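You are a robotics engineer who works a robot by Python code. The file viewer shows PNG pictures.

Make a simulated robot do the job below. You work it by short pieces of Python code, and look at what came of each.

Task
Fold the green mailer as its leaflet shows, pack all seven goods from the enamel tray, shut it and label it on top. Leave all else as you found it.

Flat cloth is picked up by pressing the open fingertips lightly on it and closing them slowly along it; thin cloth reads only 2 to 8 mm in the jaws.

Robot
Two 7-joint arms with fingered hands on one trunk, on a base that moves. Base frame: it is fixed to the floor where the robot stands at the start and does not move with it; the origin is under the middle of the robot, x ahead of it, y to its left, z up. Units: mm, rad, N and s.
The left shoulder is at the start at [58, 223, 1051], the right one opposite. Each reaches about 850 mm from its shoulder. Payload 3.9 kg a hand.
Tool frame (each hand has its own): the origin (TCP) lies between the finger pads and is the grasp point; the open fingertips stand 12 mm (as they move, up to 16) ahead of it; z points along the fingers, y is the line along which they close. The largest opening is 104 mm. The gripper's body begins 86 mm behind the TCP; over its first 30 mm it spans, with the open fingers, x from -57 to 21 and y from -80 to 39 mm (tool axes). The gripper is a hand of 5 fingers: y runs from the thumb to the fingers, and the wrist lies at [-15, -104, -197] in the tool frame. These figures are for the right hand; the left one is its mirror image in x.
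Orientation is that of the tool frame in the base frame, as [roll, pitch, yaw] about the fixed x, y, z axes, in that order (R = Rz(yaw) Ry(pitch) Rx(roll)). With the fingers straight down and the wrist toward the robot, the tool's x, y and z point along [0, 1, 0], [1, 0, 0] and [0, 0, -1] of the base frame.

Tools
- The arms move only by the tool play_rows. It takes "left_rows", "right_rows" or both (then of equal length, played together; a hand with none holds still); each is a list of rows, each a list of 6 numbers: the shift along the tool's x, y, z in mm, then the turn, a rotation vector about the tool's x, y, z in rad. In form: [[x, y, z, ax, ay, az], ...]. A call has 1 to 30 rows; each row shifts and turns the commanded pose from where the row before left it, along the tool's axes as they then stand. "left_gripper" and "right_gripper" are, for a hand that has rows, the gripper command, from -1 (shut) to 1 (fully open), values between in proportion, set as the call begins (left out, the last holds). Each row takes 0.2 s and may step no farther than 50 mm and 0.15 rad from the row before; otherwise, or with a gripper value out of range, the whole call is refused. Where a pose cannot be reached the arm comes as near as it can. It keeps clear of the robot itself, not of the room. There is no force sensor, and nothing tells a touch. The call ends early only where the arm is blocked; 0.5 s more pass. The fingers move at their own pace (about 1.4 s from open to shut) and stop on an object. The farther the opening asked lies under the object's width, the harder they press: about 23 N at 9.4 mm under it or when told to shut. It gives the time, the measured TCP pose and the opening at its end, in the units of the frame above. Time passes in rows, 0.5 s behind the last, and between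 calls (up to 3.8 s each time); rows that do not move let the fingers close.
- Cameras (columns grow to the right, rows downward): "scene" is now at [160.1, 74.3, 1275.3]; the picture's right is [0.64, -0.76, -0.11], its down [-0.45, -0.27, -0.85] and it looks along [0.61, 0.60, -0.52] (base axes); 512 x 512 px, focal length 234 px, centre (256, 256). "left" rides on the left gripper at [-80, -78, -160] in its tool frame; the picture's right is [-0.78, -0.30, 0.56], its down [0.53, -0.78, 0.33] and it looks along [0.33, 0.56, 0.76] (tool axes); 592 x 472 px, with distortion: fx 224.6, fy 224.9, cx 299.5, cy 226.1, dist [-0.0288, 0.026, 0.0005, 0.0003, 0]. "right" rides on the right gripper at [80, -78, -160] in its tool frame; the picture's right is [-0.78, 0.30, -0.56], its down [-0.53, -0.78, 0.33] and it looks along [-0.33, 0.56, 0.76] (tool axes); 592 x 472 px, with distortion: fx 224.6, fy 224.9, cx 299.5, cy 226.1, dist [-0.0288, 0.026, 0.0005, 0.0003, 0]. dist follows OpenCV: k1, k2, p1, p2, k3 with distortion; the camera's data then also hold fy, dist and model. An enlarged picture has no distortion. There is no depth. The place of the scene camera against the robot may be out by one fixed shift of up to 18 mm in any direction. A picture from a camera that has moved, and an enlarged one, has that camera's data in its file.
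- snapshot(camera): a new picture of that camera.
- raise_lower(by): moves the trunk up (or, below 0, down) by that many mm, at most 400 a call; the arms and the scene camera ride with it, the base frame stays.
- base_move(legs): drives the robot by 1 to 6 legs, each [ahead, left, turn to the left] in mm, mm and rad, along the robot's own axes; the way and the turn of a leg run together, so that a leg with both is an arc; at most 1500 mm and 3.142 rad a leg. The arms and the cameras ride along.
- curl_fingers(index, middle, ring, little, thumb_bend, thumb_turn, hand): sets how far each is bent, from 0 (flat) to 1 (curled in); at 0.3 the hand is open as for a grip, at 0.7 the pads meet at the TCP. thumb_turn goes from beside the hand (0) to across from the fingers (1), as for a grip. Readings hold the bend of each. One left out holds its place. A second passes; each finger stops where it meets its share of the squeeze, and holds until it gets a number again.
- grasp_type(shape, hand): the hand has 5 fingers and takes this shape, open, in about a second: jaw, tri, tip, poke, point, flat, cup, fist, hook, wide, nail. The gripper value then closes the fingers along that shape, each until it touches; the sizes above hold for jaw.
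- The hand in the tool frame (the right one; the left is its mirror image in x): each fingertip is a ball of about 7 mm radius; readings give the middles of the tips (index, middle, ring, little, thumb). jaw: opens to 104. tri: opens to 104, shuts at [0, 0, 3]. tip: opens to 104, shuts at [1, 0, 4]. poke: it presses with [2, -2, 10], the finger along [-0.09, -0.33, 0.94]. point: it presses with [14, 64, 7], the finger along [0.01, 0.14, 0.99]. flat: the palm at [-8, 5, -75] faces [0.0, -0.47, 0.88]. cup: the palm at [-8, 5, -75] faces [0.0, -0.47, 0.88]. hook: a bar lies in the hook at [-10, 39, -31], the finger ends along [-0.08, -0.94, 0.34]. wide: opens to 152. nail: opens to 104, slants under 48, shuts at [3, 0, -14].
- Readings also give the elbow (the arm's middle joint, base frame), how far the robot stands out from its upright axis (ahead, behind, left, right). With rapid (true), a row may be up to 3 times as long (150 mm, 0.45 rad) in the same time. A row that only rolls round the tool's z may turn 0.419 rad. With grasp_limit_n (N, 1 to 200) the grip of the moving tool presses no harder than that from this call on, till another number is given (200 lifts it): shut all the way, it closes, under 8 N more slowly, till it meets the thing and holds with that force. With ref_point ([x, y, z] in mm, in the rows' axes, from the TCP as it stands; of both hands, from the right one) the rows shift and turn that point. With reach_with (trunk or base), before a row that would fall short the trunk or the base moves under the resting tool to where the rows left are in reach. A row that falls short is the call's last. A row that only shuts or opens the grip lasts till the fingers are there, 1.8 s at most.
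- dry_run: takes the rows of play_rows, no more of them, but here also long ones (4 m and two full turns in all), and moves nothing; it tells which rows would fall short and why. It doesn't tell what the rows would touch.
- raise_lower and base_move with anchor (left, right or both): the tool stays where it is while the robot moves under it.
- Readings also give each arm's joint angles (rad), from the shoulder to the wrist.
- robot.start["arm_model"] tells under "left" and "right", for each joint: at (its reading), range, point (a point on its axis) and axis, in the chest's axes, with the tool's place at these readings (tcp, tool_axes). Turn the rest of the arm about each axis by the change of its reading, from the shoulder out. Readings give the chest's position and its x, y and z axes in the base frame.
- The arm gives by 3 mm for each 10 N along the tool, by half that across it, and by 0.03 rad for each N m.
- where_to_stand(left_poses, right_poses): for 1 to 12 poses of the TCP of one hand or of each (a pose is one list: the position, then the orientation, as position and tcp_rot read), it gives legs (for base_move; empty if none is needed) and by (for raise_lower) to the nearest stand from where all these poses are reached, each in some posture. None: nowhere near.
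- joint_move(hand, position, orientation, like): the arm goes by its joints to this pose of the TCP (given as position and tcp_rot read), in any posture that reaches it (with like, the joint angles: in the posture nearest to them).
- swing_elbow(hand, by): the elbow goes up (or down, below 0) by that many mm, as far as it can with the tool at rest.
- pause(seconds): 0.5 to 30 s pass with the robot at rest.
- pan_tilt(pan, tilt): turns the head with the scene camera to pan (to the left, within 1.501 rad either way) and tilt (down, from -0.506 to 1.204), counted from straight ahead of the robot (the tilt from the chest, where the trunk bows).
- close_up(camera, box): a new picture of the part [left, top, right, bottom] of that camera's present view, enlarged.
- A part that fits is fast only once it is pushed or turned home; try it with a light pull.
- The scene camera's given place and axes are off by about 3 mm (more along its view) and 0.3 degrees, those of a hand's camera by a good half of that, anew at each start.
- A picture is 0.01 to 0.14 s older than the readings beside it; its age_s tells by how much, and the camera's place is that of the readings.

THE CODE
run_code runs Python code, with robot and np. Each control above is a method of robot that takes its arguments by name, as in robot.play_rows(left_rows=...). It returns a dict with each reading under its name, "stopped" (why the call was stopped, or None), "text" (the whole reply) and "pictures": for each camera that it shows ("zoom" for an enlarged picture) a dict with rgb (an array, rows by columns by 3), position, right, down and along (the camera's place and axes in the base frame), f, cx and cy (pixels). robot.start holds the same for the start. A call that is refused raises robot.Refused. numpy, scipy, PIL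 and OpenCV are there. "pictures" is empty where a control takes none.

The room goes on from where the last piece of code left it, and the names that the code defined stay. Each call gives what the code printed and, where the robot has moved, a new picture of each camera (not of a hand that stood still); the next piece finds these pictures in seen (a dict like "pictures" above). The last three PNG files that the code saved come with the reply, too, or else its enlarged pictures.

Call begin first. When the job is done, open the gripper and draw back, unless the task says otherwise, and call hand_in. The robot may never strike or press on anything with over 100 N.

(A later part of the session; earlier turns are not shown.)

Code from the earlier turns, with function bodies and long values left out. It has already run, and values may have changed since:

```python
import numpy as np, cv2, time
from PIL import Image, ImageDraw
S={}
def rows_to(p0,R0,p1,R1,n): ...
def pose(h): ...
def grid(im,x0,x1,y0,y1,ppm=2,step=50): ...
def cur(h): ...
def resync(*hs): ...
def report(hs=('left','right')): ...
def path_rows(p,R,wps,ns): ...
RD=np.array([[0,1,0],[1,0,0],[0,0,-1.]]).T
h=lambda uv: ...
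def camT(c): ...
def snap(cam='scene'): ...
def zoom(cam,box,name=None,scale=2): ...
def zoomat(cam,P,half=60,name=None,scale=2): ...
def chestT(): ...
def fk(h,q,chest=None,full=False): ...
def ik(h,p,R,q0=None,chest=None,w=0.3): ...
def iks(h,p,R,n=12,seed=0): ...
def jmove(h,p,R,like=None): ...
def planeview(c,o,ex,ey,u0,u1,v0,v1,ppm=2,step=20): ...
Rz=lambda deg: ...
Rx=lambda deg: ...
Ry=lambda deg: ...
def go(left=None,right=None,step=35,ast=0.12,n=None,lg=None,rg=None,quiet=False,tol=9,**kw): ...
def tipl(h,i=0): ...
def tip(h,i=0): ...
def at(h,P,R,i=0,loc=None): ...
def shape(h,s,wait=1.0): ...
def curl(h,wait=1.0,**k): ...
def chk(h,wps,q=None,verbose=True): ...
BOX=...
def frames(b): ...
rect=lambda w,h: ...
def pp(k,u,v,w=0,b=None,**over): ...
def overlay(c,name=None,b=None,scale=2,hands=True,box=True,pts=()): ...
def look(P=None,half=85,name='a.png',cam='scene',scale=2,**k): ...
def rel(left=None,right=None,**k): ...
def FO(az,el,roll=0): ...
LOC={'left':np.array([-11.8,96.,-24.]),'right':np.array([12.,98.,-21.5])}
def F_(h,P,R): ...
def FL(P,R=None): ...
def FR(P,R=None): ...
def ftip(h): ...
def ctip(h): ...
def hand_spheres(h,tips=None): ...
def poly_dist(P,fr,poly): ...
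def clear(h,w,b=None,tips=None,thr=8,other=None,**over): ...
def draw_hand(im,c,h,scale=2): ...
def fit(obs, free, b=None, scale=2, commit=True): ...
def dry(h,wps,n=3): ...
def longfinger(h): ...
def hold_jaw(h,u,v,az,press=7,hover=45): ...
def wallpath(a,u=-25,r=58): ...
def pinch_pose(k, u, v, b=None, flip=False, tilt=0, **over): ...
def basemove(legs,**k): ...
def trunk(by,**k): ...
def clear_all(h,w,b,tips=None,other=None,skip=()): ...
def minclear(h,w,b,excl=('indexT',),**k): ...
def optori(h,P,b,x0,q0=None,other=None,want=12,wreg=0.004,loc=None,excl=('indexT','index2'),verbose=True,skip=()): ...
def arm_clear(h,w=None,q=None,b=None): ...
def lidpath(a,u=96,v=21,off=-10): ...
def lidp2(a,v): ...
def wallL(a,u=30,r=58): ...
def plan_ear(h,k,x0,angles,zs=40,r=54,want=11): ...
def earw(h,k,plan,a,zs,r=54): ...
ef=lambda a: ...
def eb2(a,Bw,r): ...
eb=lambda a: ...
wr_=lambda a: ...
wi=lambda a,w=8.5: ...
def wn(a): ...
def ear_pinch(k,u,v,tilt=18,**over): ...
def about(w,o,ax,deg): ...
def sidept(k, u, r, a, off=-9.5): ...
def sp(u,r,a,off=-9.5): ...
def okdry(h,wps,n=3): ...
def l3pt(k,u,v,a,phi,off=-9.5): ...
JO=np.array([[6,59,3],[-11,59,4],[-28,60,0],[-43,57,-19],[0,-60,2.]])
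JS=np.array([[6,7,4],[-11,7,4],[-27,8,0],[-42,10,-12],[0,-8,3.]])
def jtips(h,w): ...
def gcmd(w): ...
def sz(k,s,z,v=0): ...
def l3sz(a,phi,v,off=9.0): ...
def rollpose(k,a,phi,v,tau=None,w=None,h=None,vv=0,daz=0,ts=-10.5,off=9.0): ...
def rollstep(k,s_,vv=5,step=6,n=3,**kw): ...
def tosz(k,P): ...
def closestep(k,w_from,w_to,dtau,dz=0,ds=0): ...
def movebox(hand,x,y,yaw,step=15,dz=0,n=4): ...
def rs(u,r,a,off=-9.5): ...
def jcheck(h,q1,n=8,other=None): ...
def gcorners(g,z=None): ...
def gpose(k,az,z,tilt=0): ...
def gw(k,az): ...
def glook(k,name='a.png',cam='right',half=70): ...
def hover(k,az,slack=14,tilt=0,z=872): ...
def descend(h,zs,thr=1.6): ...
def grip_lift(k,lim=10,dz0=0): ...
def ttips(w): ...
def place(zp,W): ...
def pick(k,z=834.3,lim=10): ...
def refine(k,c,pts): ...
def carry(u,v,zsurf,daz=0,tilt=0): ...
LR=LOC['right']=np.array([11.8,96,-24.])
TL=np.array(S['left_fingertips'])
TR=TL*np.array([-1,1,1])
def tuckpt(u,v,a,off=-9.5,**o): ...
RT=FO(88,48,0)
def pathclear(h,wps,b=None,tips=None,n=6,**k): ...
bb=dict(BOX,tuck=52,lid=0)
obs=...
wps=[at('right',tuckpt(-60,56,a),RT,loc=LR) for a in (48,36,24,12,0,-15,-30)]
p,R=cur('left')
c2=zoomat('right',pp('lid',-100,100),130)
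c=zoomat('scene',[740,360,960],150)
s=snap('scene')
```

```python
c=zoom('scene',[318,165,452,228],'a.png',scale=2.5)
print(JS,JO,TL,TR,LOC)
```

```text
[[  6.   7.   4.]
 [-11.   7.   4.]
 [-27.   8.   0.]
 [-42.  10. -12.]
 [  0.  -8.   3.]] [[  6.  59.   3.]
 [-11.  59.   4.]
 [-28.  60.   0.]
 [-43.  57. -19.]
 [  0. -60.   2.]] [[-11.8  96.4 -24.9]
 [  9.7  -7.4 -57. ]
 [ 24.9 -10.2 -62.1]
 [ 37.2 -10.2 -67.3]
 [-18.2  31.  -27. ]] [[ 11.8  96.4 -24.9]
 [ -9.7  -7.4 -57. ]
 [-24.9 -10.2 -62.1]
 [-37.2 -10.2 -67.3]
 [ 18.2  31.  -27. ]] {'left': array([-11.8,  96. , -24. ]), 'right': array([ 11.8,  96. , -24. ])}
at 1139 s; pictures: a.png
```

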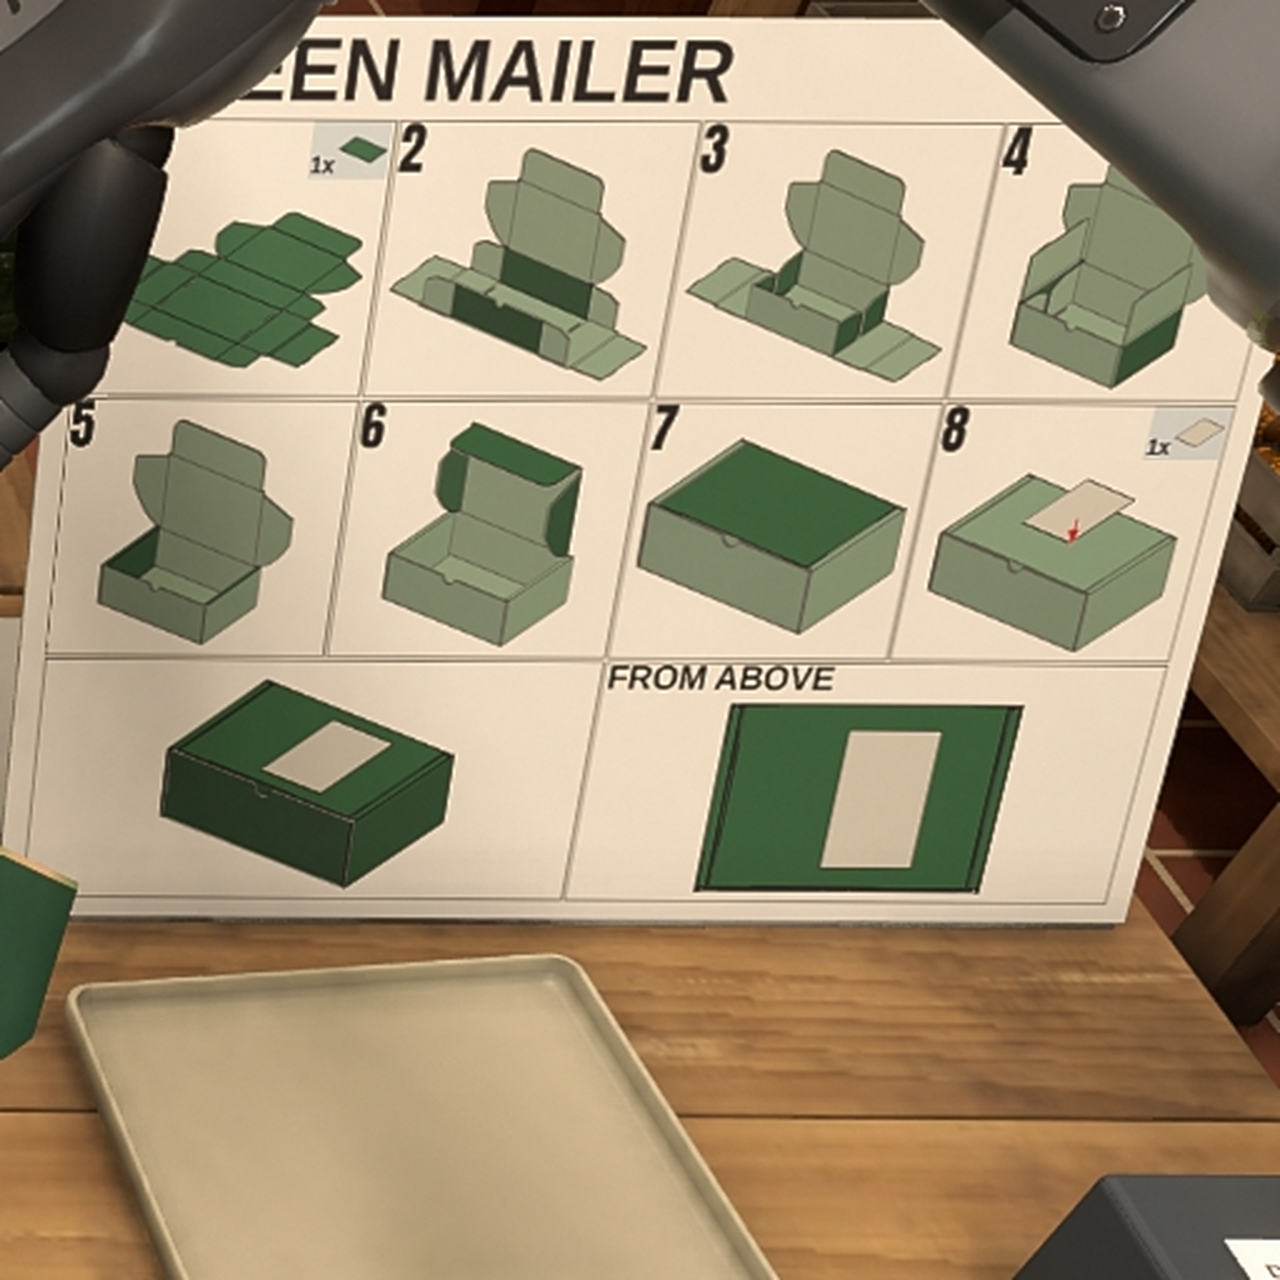

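```python
wp=pinch_pose('F',45,55); print(wp[0])
up=(wp[0]+[0,0,75],wp[1])
print(minclear('left',wp,BOX,tips=jtips('left',40),excl=()))
w1=at('left',[690,410,1010],FO(-25,20,0),loc=LOC['left'])
pathclear('left',[w1],other=pose('right'))
q=chk('left',[w1,up,wp])
print(dry('left',[w1,up,wp]))
```

```text
[660.807 424.035 876.732]
[(17.6, 'L2:little2'), (17.6, 'L3:little2'), (18.4, 'F:little2')]
left [(56.1, 'F:thumb1')]
left [620. 456. 956.] err 7.3 [ 0.29  0.71 -0.58  2.48  0.35 -1.28  0.59] margin 0.03 elbow [352. 772. 967.]
left [661. 424. 952.] err 0.0 [ 0.65  0.44 -0.76  2.24  0.39 -1.78  0.77] margin 0.23 elbow [458. 692. 973.]
left [661. 424. 877.] err 0.0 [ 0.51  0.49 -0.84  2.15  0.26 -1.55  0.78] margin 0.36 elbow [419. 706. 953.]
every row is in reach
at 1139 s; pictures: scene
```

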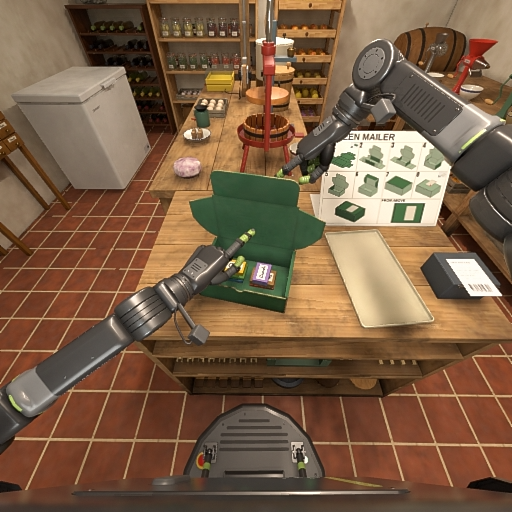

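```python
wp=pinch_pose('F',10,55); up=(wp[0]+[0,0,85],wp[1])
pathclear('left',[up],other=pose('right')); okdry('left',[up])
go(left=up,step=25,ast=0.1)
shape('left','jaw',1.5); go(left=up,lg=gcmd(40),n=5)
print(S['left_fingertips'],S['left_opening'] if 'left_opening' in S else [k for k in S])
c=look(name='a.png',half=110)
```

```text
left [(56.9, 'F:thumb1')]
left: p=[653.  390.4 961.8] w=50.8 err=[-0.3  0.6  0.1] aerr=[-0.005 -0.002 -0.002]
left: p=[653.2 390.6 961.7] w=39.4 err=[-0.2  0.7 -0. ] aerr=[-0.005 -0.002 -0.002]
[[-5.8, 27.2, 4.4], [10.9, 26.9, 4.7], [26.5, 27.9, -0.1], [43.6, 30.0, -11.8], [-0.1, -28.2, 3.5]] ['stopped', 't', 'left_position', 'left_tcp_rot', 'left_gripper_width', 'left_shape', 'left_bend', 'left_fingertips', 'left_joint angles', 'left_elbow', 'right_position', 'right_tcp_rot', 'right_gripper_width', 'right_shape', 'right_bend', 'right_fingertips', 'right_joint angles', 'right_elbow', 'trunk travel left (down, up)', 'robot x, y, heading', 'stands out', 'chest position', 'chest axes', 'head pan, tilt', 'arm_model', 'last_text', "right joints allow a turn about the tool's z of", "left joints allow a turn about the tool's z of", 'right hand out of reach, approached as far as the arm can', 'the right hand was carried 38.0 mm aside', 'left hand out of reach, approached as far as the arm can']
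at 1146 s; pictures: scene, left, a.png
```

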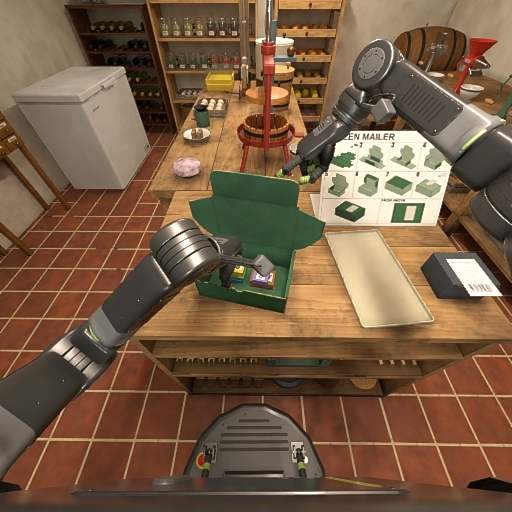

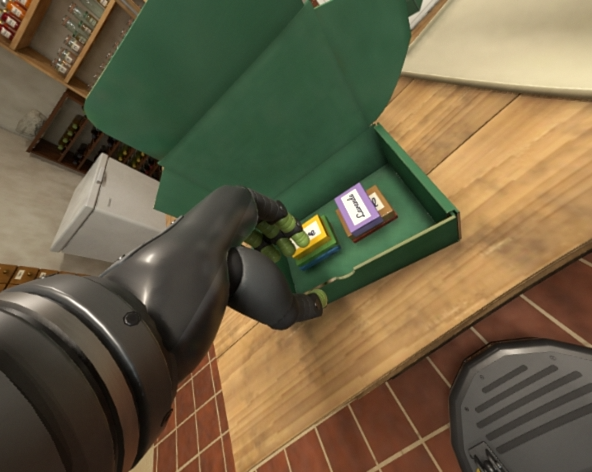

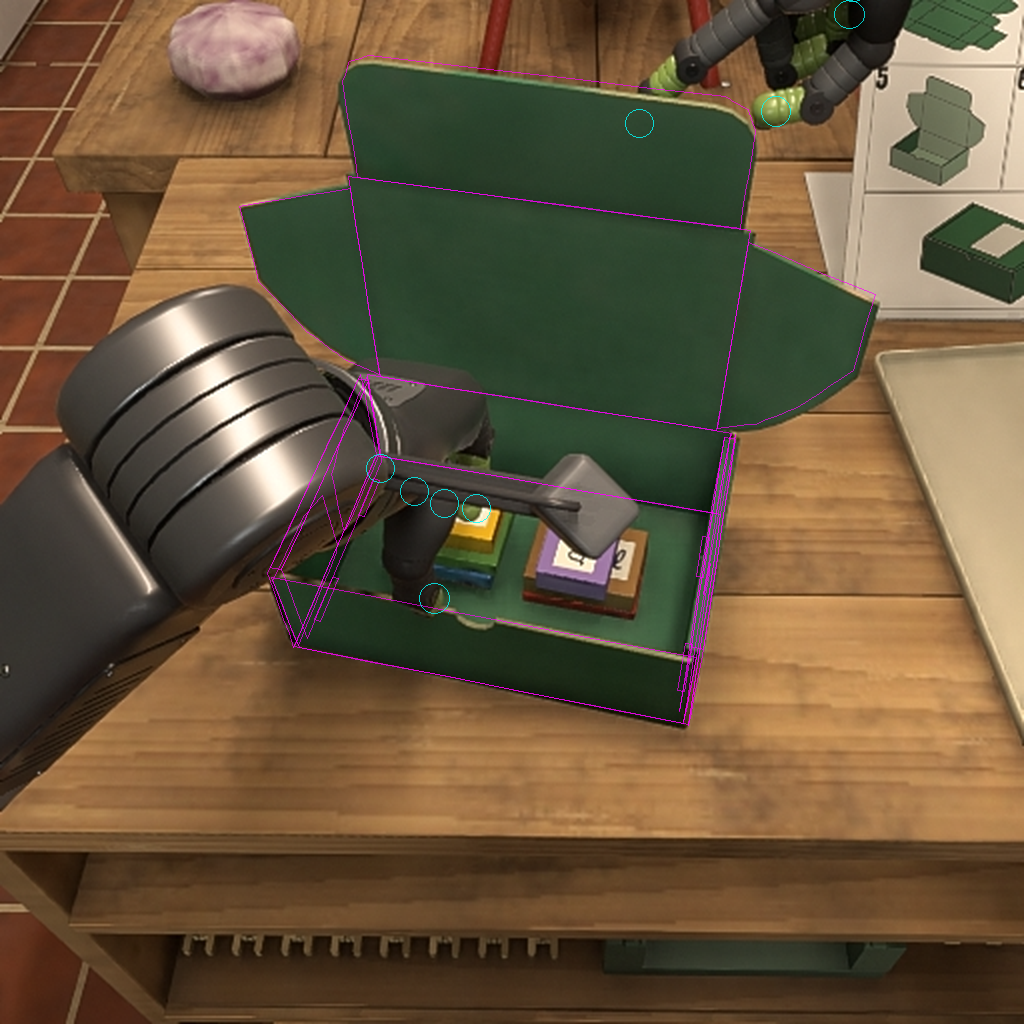

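```python
wp=pinch_pose('F',10,58); wp=(wp[0]+[2,0,0],wp[1])
go(left=wp,step=18)
go(left=wp,lg=-1,n=7,grasp_limit_n=14)
print(S['left_fingertips'])
movebox('left',688,343,2,step=8)
BOX.update(yaw=0)
c=look(name='a.png',half=110)
```

```text
left: p=[656.  389.9 878. ] w=39.4 err=[ 0.7  0.1 -1.7] aerr=[-0.003  0.004 -0.001]
left: p=[655.7 389.6 878.4] w=0.0 err=[ 0.5 -0.2 -1.3] aerr=[-0.005  0.002 -0.004]
[[-6.5, 3.9, 3.9], [10.6, 4.8, 2.3], [28.4, 4.0, 0.8], [42.0, 4.3, -11.9], [0.2, -10.0, 2.9]]
left: p=[610.1 349.9 877.1] w=0.0 err=[ 0.7 -0.8 -2.6] aerr=[-0.004  0.004  0.001]
at 1153 s; pictures: scene, left, a.png
```

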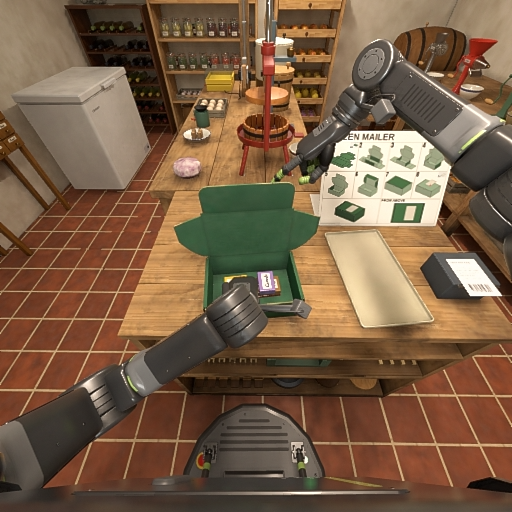

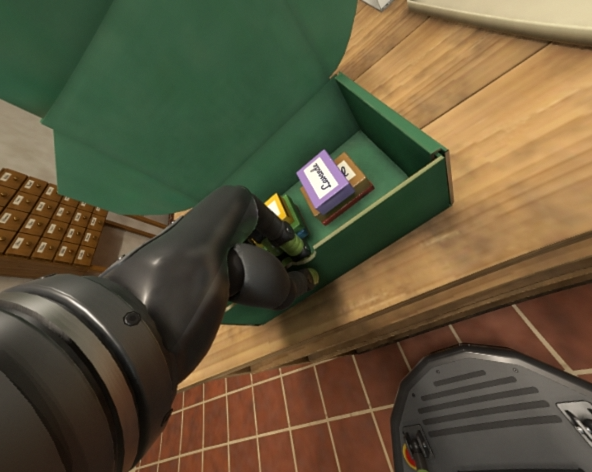

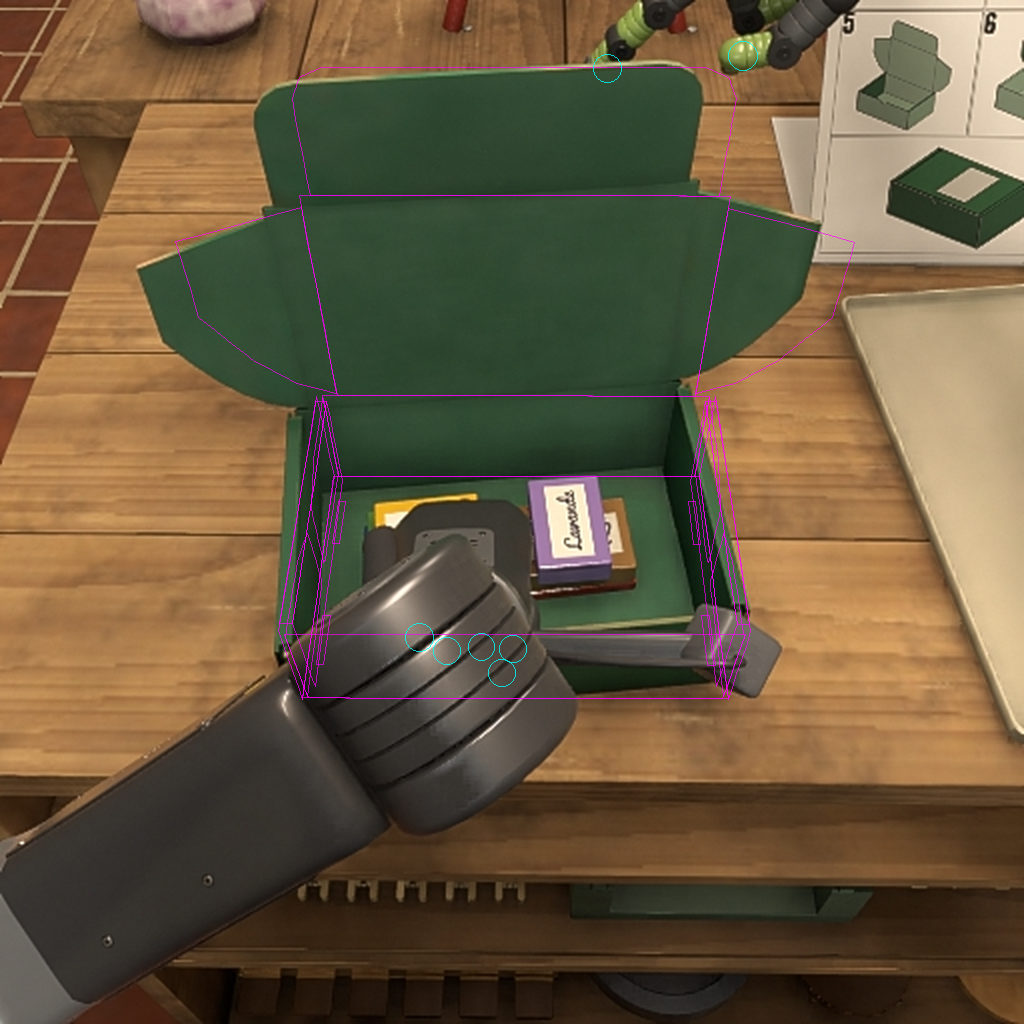

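```python
obs=[(c,(138,268),'WL',119,68.5),(c,(820,224),'WR',119,68.5),(c,(263,209),'lid',107.5,148.5),(c,(699,181),'lid',-107.5,148.5),(c,(689,380),'B',-116.2,76.5),(c,(278,656),'F',116.2,78.5)]
fit(obs,['x','y','yaw','lid'])
movebox('left',688,345,-1.0,step=6,n=2)
BOX.update(yaw=0)
c=look(name='a.png',half=110)
```

```text
{'x': 687.29, 'y': 350.23, 'yaw': 5.39, 'lid': 1.06} res mm [2.  0.9 1.8 2.  4.4 2.2]
left: p=[611.4 356.5 879.1] w=0.0 err=[ 0.8  2.4 -0.6] aerr=[-0.003 -0.003  0.001]
at 1155 s; pictures: scene, left, a.png
```

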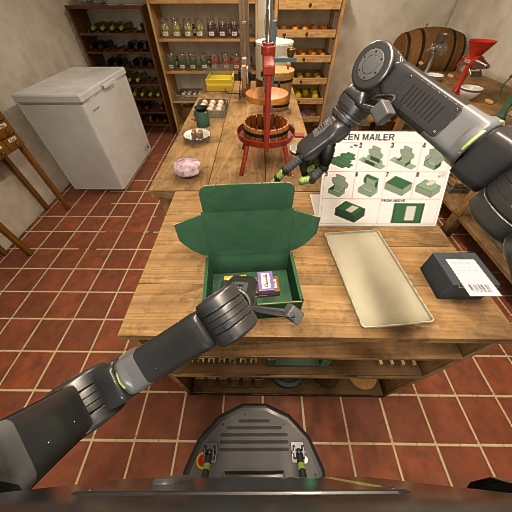

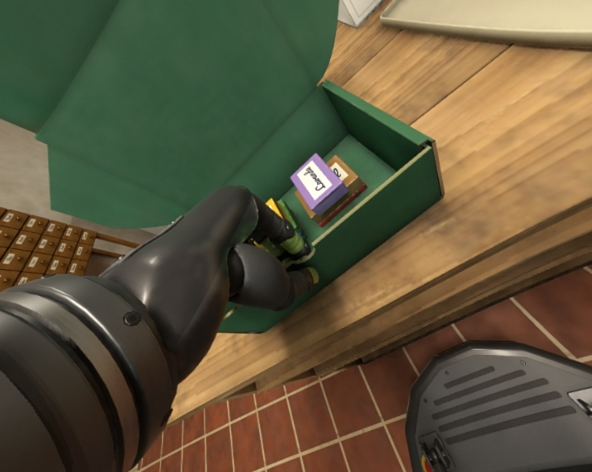

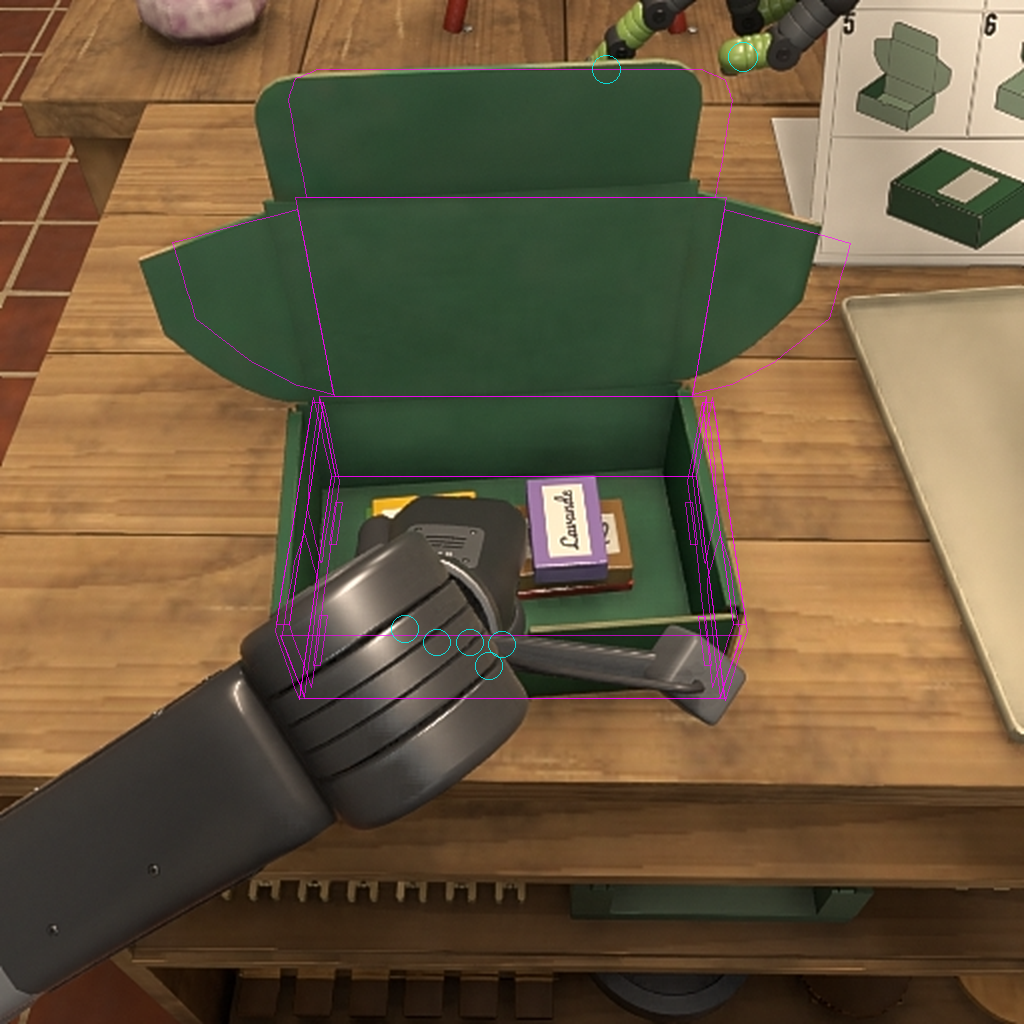

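```python
go(left=cur('left'),lg=gcmd(40),n=5,quiet=True)
p,R=cur('left'); w1=(p+[5,10,85],R); w2=(np.array([640,500,985.]),Rz(-20)@RD)
okdry('left',[w1,w2]); go(left=[w1,w2],step=25)
go(left=w2,lg=1,n=5,quiet=True)
longfinger('left')
c=look(name='a.png',half=110,box=False)
```

```text
left: p=[639.3 503.2 982.8] w=38.7 err=[-0.7  3.2 -2.2] aerr=[-0.005  0.003  0.   ]
left [[-11.3, 95.5, -22.9], [9.7, -6.9, -58.6], [24.8, -9.9, -63.3], [37.1, -10.8, -67.2], [-17.6, 31.7, -26.8]]
at 1171 s; pictures: scene, left, a.png
```

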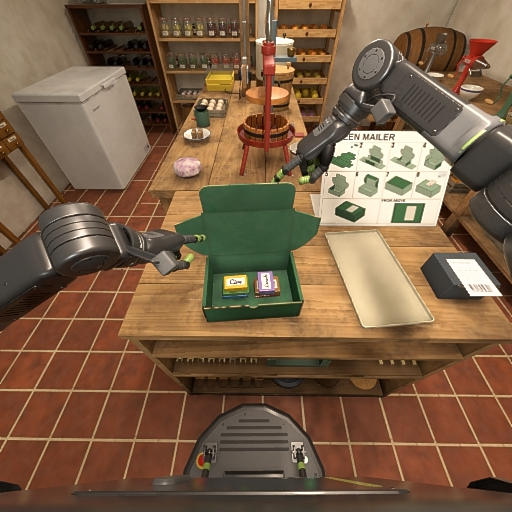

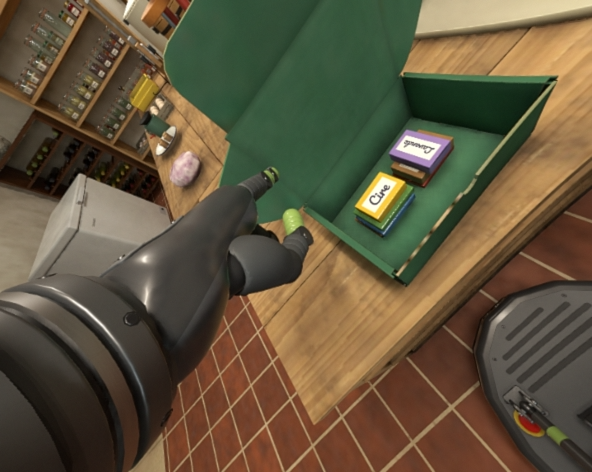

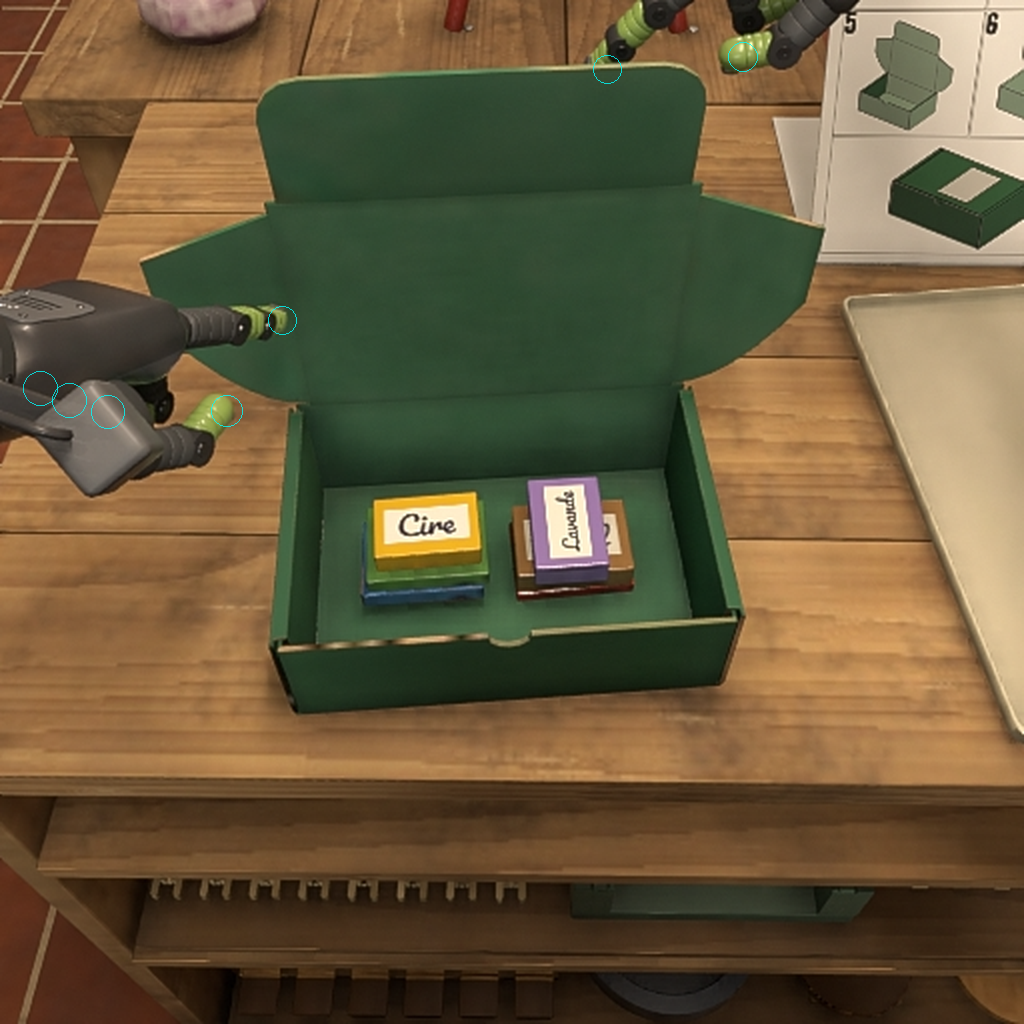

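```python
obs=[(c,(141,262),'WL',119,68.5),(c,(824,229),'WR',119,68.5),(c,(266,202),'lid',107.5,148.5),(c,(702,183),'lid',-107.5,148.5),(c,(690,386),'B',-116.2,76.5),(c,(277,650),'F',116.2,78.5),(c,(739,617),'F',-116.2,78.5),(c,(297,712),'base',117,-77.2),(c,(722,683),'base',-117,-77.2)]
fit(obs,['x','y','yaw','lid','F'])
overlay(c,'a.png')
yw=BOX['yaw']; LEAN=24
RS=FO(-38+yw,-3,0)
sup=lambda v,w=8.5,lean=LEAN: at('left',pp('lid',0,v,w,lid=lean),RS,loc=LOC['left'])
q=chk('left',[sup(128),sup(100)])
print(minclear('left',sup(128),dict(BOX,lid=LEAN,tuck=60)),minclear('left',sup(100),dict(BOX,lid=LEAN,tuck=97)))
q=None
for lean,a in [(-3,0),(12,2),(LEAN,5),(LEAN,30),(LEAN,60),(LEAN,95)]:
    for ori in [(96,50,0)]:
        w=at('right',tuckpt(0,56,a,lid=lean),FO(*ori),loc=LOC['right']); q=chk('right',w,q); print('   ',minclear('right',w,dict(BOX,lid=lean,tuck=a),other=sup(128 if a<70 else 100)))
```

```text
{'x': 687.47, 'y': 351.82, 'yaw': 4.23, 'lid': 0.8, 'F': 88.7} res mm [2.3 1.6 2.6 1.7 2.9 1.  0.8 2.4 2.3]
left [674. 394. 932.] err 0.0 [ 0.17  0.66 -0.71  2.23 -0.07 -0.57  0.68] margin 0.28 elbow [325. 757. 947.]
left [684. 395. 906.] err 0.0 [ 0.16  0.64 -0.71  2.14 -0.1  -0.48  0.67] margin 0.37 elbow [320. 750. 941.]
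[(7.0, 'lid:index2'), (16.8, 'tuck:index2'), (40.4, 'WL:little1')] [(2.5, 'tuck:palm'), (7.0, 'lid:index2'), (32.9, 'F:thumb1')]
right [ 818.  263. 1096.] err 0.0 [ 1.66  0.28 -1.31  0.9   1.84 -1.59 -1.01] margin 0.41 elbow [ 589.   48. 1234.]
    [(-4.0, 'tuck:thumbT'), (56.9, 'lid:index2'), (80.6, 'WR:thumb2')]
right [ 763.  259. 1096.] err 0.0 [ 1.63  0.45 -1.3   1.27  1.86 -1.55 -0.81] margin 0.46 elbow [ 573.   -4. 1225.]
    [(0.7, 'tuck:thumbT'), (57.2, 'lid:index2'), (81.4, 'WR:thumb2')]
right [ 719.  255. 1085.] err 0.0 [ 1.6   0.55 -1.3   1.52  1.86 -1.5  -0.68] margin 0.51 elbow [ 559.  -36. 1215.]
    [(4.8, 'tuck:thumbT'), (56.9, 'lid:index2'), (72.2, 'hand:index2')]
right [ 697.  254. 1073.] err 0.0 [ 1.58  0.6  -1.3   1.63  1.84 -1.46 -0.63] margin 0.54 elbow [ 551.  -49. 1208.]
    [(8.1, 'tuck:index2'), (55.4, 'lid:index2'), (64.3, 'hand:index2')]
right [ 681.  253. 1048.] err 0.0 [ 1.53  0.64 -1.32  1.72  1.81 -1.41 -0.6 ] margin 0.59 elbow [ 544.  -60. 1196.]
    [(9.8, 'tuck:index2'), (41.6, 'lid:ring1'), (47.9, 'hand:index2')]
right [ 681.  253. 1014.] err 0.0 [ 1.48  0.65 -1.35  1.73  1.76 -1.36 -0.61] margin 0.65 elbow [ 541.  -63. 1180.]
    [(9.1, 'tuck:index2'), (11.4, 'lid:ring1'), (36.6, 'WR:ring2')]
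at 1171 s; pictures: a.png
```

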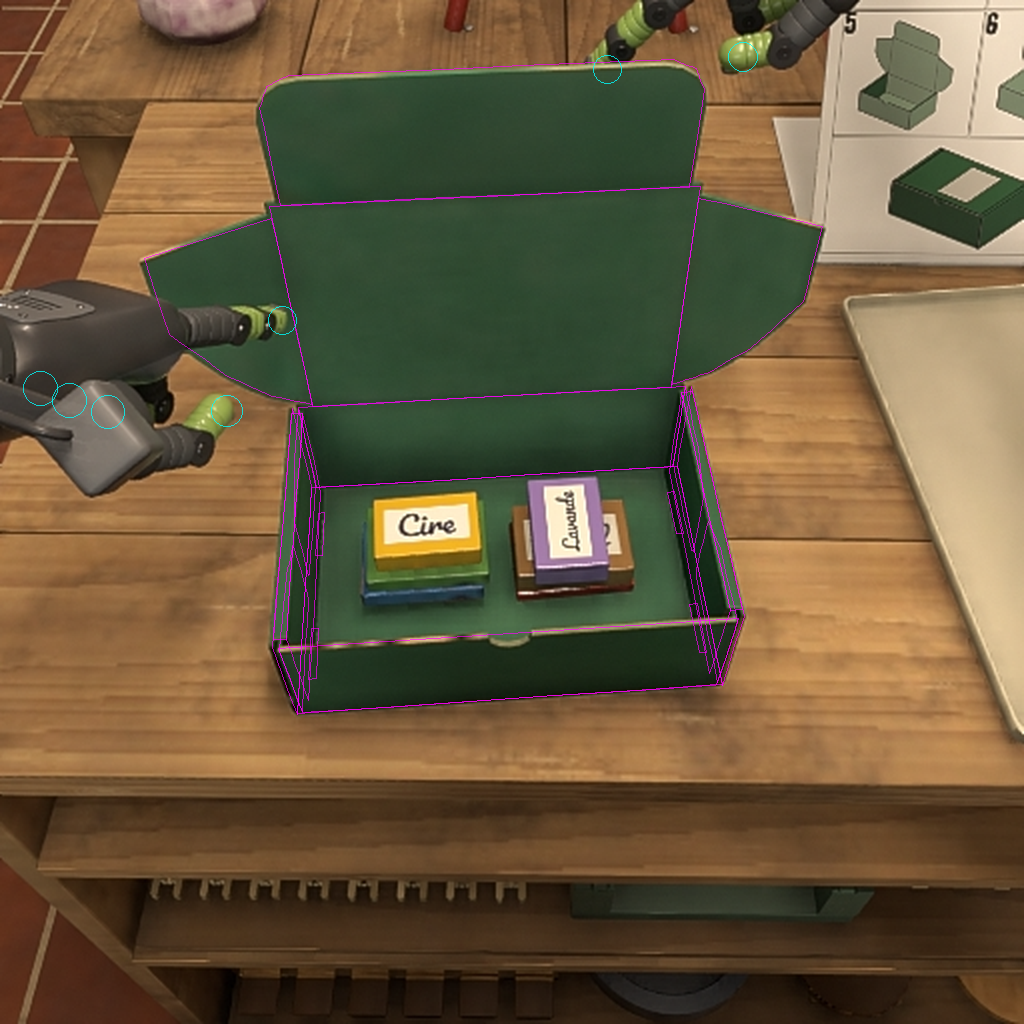

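```python
TP=[(-5,0,106,55),(12,2,104,55),(LEAN,5,102,55),(LEAN,20,100,55),(LEAN,35,98,55),(LEAN,50,96,55),(LEAN,62,95,56),(22,75,94,57),(19,86,94,58),(17,95,94,58)]
WR_=[at('right',tuckpt(0,56,a,lid=lean),FO(az,el,0),loc=LOC['right']) for lean,a,az,el in TP]
q=None
for (lean,a,az,el),w in zip(TP,WR_):
    q=chk('right',w,q); print('   ',minclear('right',w,dict(BOX,lid=max(lean,0),tuck=a),other=sup(128 if a<70 else 100))[:2], minclear('left',sup(128 if a<70 else 100),dict(BOX,lid=lean,tuck=a))[0])
pre=at('left',pp('lid',30,128,45,lid=LEAN),RS,loc=LOC['left'])
pathclear('left',[pre,sup(128)]); pathclear('right',[WR_[0]])
print(dry('left',[pre,sup(128),sup(100)])); print(dry('right',WR_,n=2))
```

```text
right [ 842.  269. 1103.] err 0.0 [ 1.73  0.06 -1.35  0.5   1.8  -1.73 -1.34] margin 0.28 elbow [ 594.  119. 1256.]
    [(20.1, 'tuck:index2'), (61.0, 'lid:index2')] (46.7, 'F:thumb1')
right [ 776.  263. 1105.] err 0.0 [ 1.68  0.34 -1.33  1.12  1.84 -1.65 -0.97] margin 0.36 elbow [ 583.   29. 1240.]
    [(4.1, 'tuck:index2'), (57.6, 'lid:index2')] (33.5, 'lid:index2')
right [ 729.  258. 1094.] err 0.0 [ 1.65  0.47 -1.32  1.42  1.85 -1.59 -0.78] margin 0.42 elbow [ 570.  -11. 1229.]
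    [(6.0, 'tuck:index2'), (57.2, 'lid:index2')] (7.0, 'lid:index2')
right [ 712.  256. 1088.] err 0.0 [ 1.64  0.51 -1.33  1.52  1.84 -1.56 -0.7 ] margin 0.45 elbow [ 564.  -24. 1225.]
    [(7.6, 'tuck:index2'), (56.4, 'lid:index2')] (7.0, 'lid:index2')
right [ 697.  254. 1078.] err 0.0 [ 1.62  0.55 -1.33  1.6   1.82 -1.53 -0.62] margin 0.48 elbow [ 559.  -35. 1220.]
    [(8.9, 'tuck:index2'), (55.2, 'lid:index2')] (7.0, 'lid:index2')
right [ 685.  253. 1066.] err 0.0 [ 1.6   0.58 -1.34  1.68  1.8  -1.49 -0.56] margin 0.51 elbow [ 554.  -45. 1214.]
    [(9.8, 'tuck:index2'), (53.7, 'lid:index2')] (7.0, 'lid:index2')
right [ 679.  252. 1057.] err 0.0 [ 1.59  0.59 -1.36  1.71  1.78 -1.48 -0.52] margin 0.53 elbow [ 552.  -47. 1211.]
    [(10.3, 'tuck:index2'), (46.6, 'hand:index2')] (7.0, 'lid:index2')
right [ 680.  252. 1050.] err 0.0 [ 1.59  0.59 -1.37  1.71  1.76 -1.48 -0.5 ] margin 0.53 elbow [ 553.  -45. 1210.]
    [(10.4, 'tuck:index2'), (39.4, 'lid:ring1')] (10.5, 'lid:index2')
right [ 687.  253. 1046.] err 0.0 [ 1.59  0.56 -1.38  1.68  1.75 -1.48 -0.52] margin 0.52 elbow [ 557.  -39. 1210.]
    [(10.4, 'tuck:index2'), (33.3, 'lid:ring1')] (15.8, 'lid:index2')
right [ 693.  253. 1040.] err 0.0 [ 1.58  0.56 -1.39  1.66  1.74 -1.48 -0.53] margin 0.53 elbow [ 558.  -37. 1207.]
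    [(10.1, 'tuck:index2'), (26.9, 'lid:ring1')] (15.8, 'tuck:palm')
left [(24.4, 'F:thumb1'), (26.6, 'F:thumb1')]
right [(23.2, 'tuck:indexT')]
every row is in reach
every row is in reach
at 1171 s; pictures: scene
```

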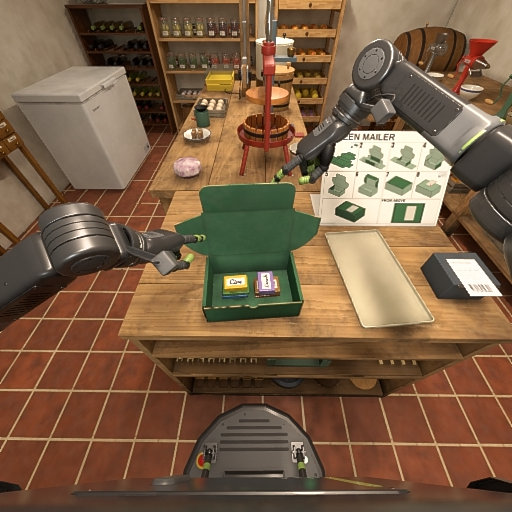

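```python
WR_[0]=at('right',tuckpt(0,56,0,lid=-3),FO(104,53,0),loc=LOC['right'])
go(left=[pre,sup(128,w=7)],step=25)
go(right=WR_[0],step=25)
go(right=WR_[1:3],step=10)
BOX.update(lid=LEAN,tuck=5)
c=look(name='a.png',half=110,P=[710,350,940])
```

```text
left: p=[675.5 394.8 934.7] w=49.8 err=[0.7 0.5 2.2] aerr=[-0.002  0.     0.002]
right: p=[ 831.5  267.2 1099.1] w=50.8 err=[-0.1  0.5 -1.6] aerr=[-0.     0.002 -0.001]
right: p=[ 729.4  257.1 1093.1] w=53.4 err=[ 0.7 -1.1 -0.7] aerr=[-0.002  0.002 -0.001]
at 1178 s; pictures: scene, right, left, a.png
```

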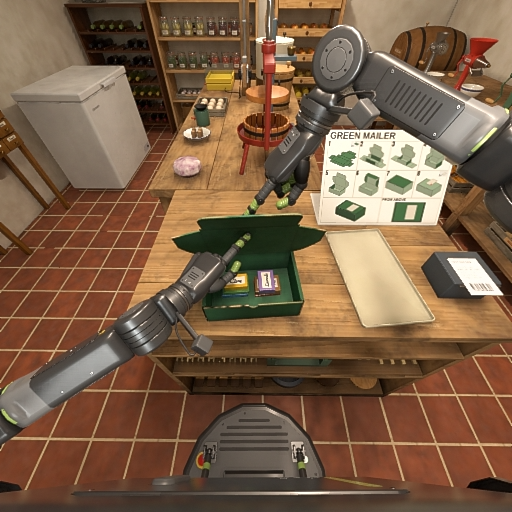

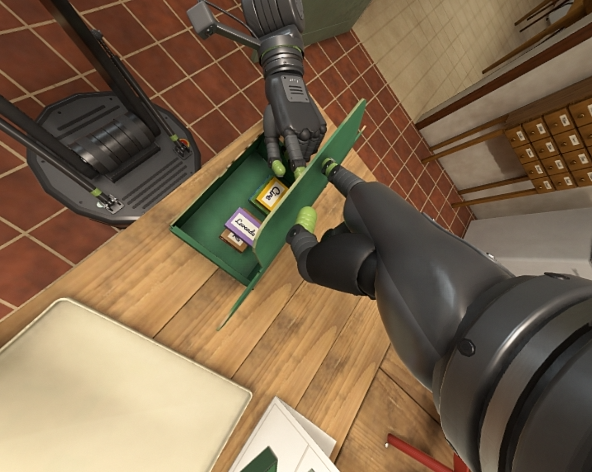

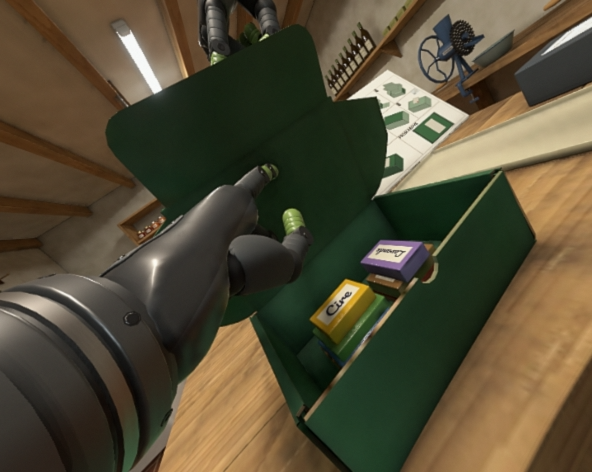

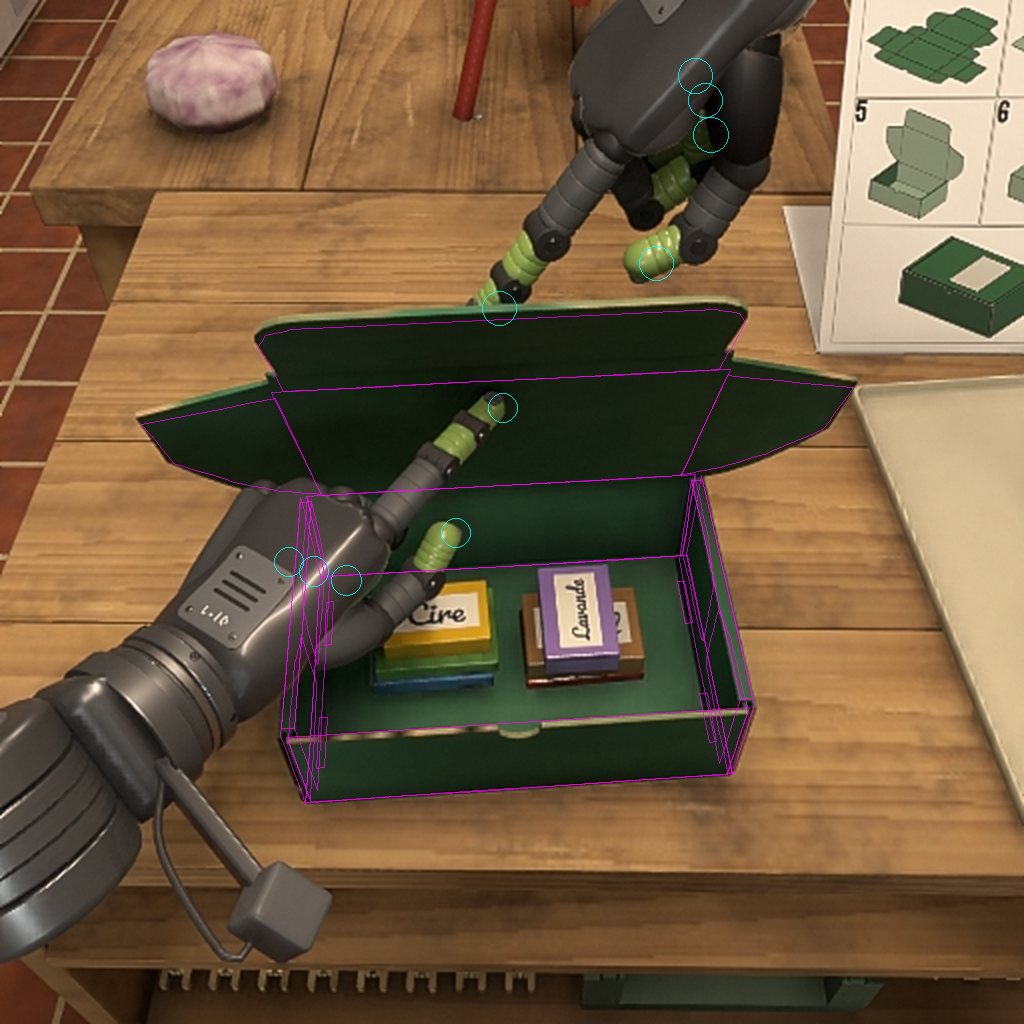

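```python
go(right=WR_[3:5],step=6)
BOX.update(lid=LEAN-1,tuck=35)
c=look(name='a.png',half=110,P=[710,350,940])
```

```text
right: p=[ 699.   253.8 1079.2] w=52.5 err=[ 1.8 -0.5  0.9] aerr=[ 0.002  0.004 -0.01 ]
at 1180 s; pictures: scene, right, left, a.png
```

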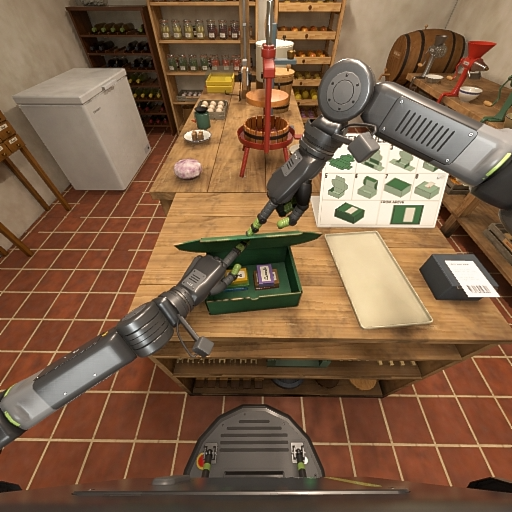

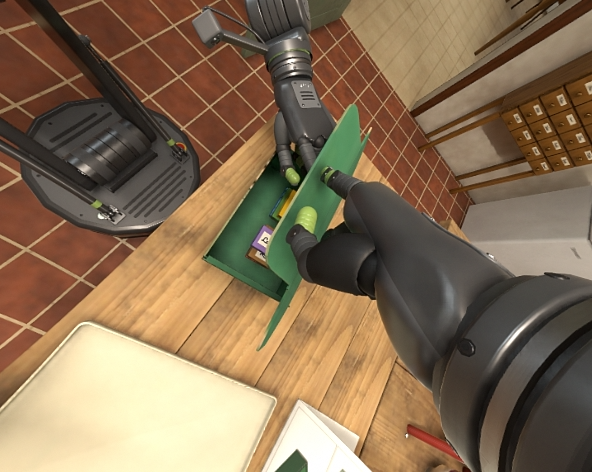

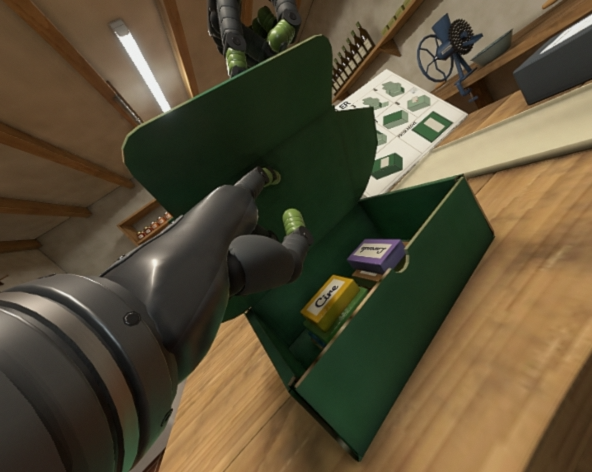

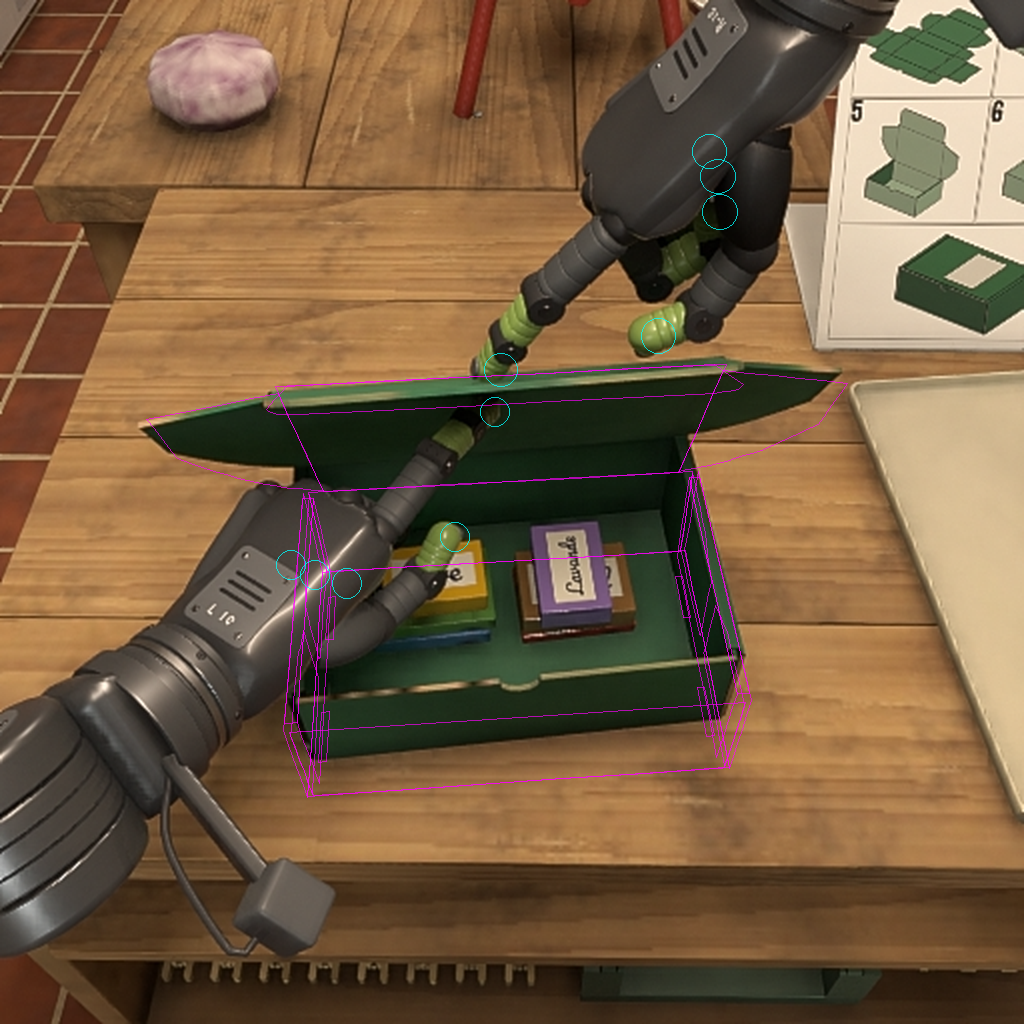

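```python
cl=camT(seen['left']); cr=camT(seen['right'])
obs=[(c,(139,427),'WL',119,68.5),(c,(841,373),'WR',119,68.5),(c,(298,700),'F',116.2,78.5),(c,(738,656),'F',-116.2,78.5),(c,(722,716),'base',-117,-77.2),(c,(688,436),'B',-116.2,76.5),(c,(270,404),'tuck',97,67),(c,(735,369),'tuck',-97,67),
 (cl,(2*125,2*148),'tuck',97,67),(cl,(2*326,2*37),'tuck',-97,67),(cl,(2*374,2*108),'WR',119,68.5),(cr,(2*354,2*105),'tuck',97,67),(cr,(2*258,2*350),'WR',119,68.5)]
fit(obs,['x','y','yaw','lid','tuck'])
overlay(cl,'a.png'); overlay(cr,'b.png')
Fm=frames(BOX)
def loc_in(k,P):
    o,e,d,n=frames(BOX)[k]; q=P-o; return np.array([q@e,q@d,q@n]).round(1)
print('left tip in lid',loc_in('lid',tip('left')),'right tip in tuck',loc_in('tuck',tip('right')),S['left_fingertips'][0],S['right_fingertips'][0])
```

```text
{'x': 709.79, 'y': 352.47, 'yaw': 6.32, 'lid': 32.43, 'tuck': 15.8} res mm [7.1 3.8 0.9 2.6 5.4 4.2 5.3 2.7 5.5 3.9 2.4 6.6 3.3]
left tip in lid [  5.2 140.6   8.2] right tip in tuck [ 4.3 65.3 -9.3] [-9.5, 95.8, -26.3] [10.7, 97.7, -27.2]
at 1180 s; pictures: a.png, b.png
```

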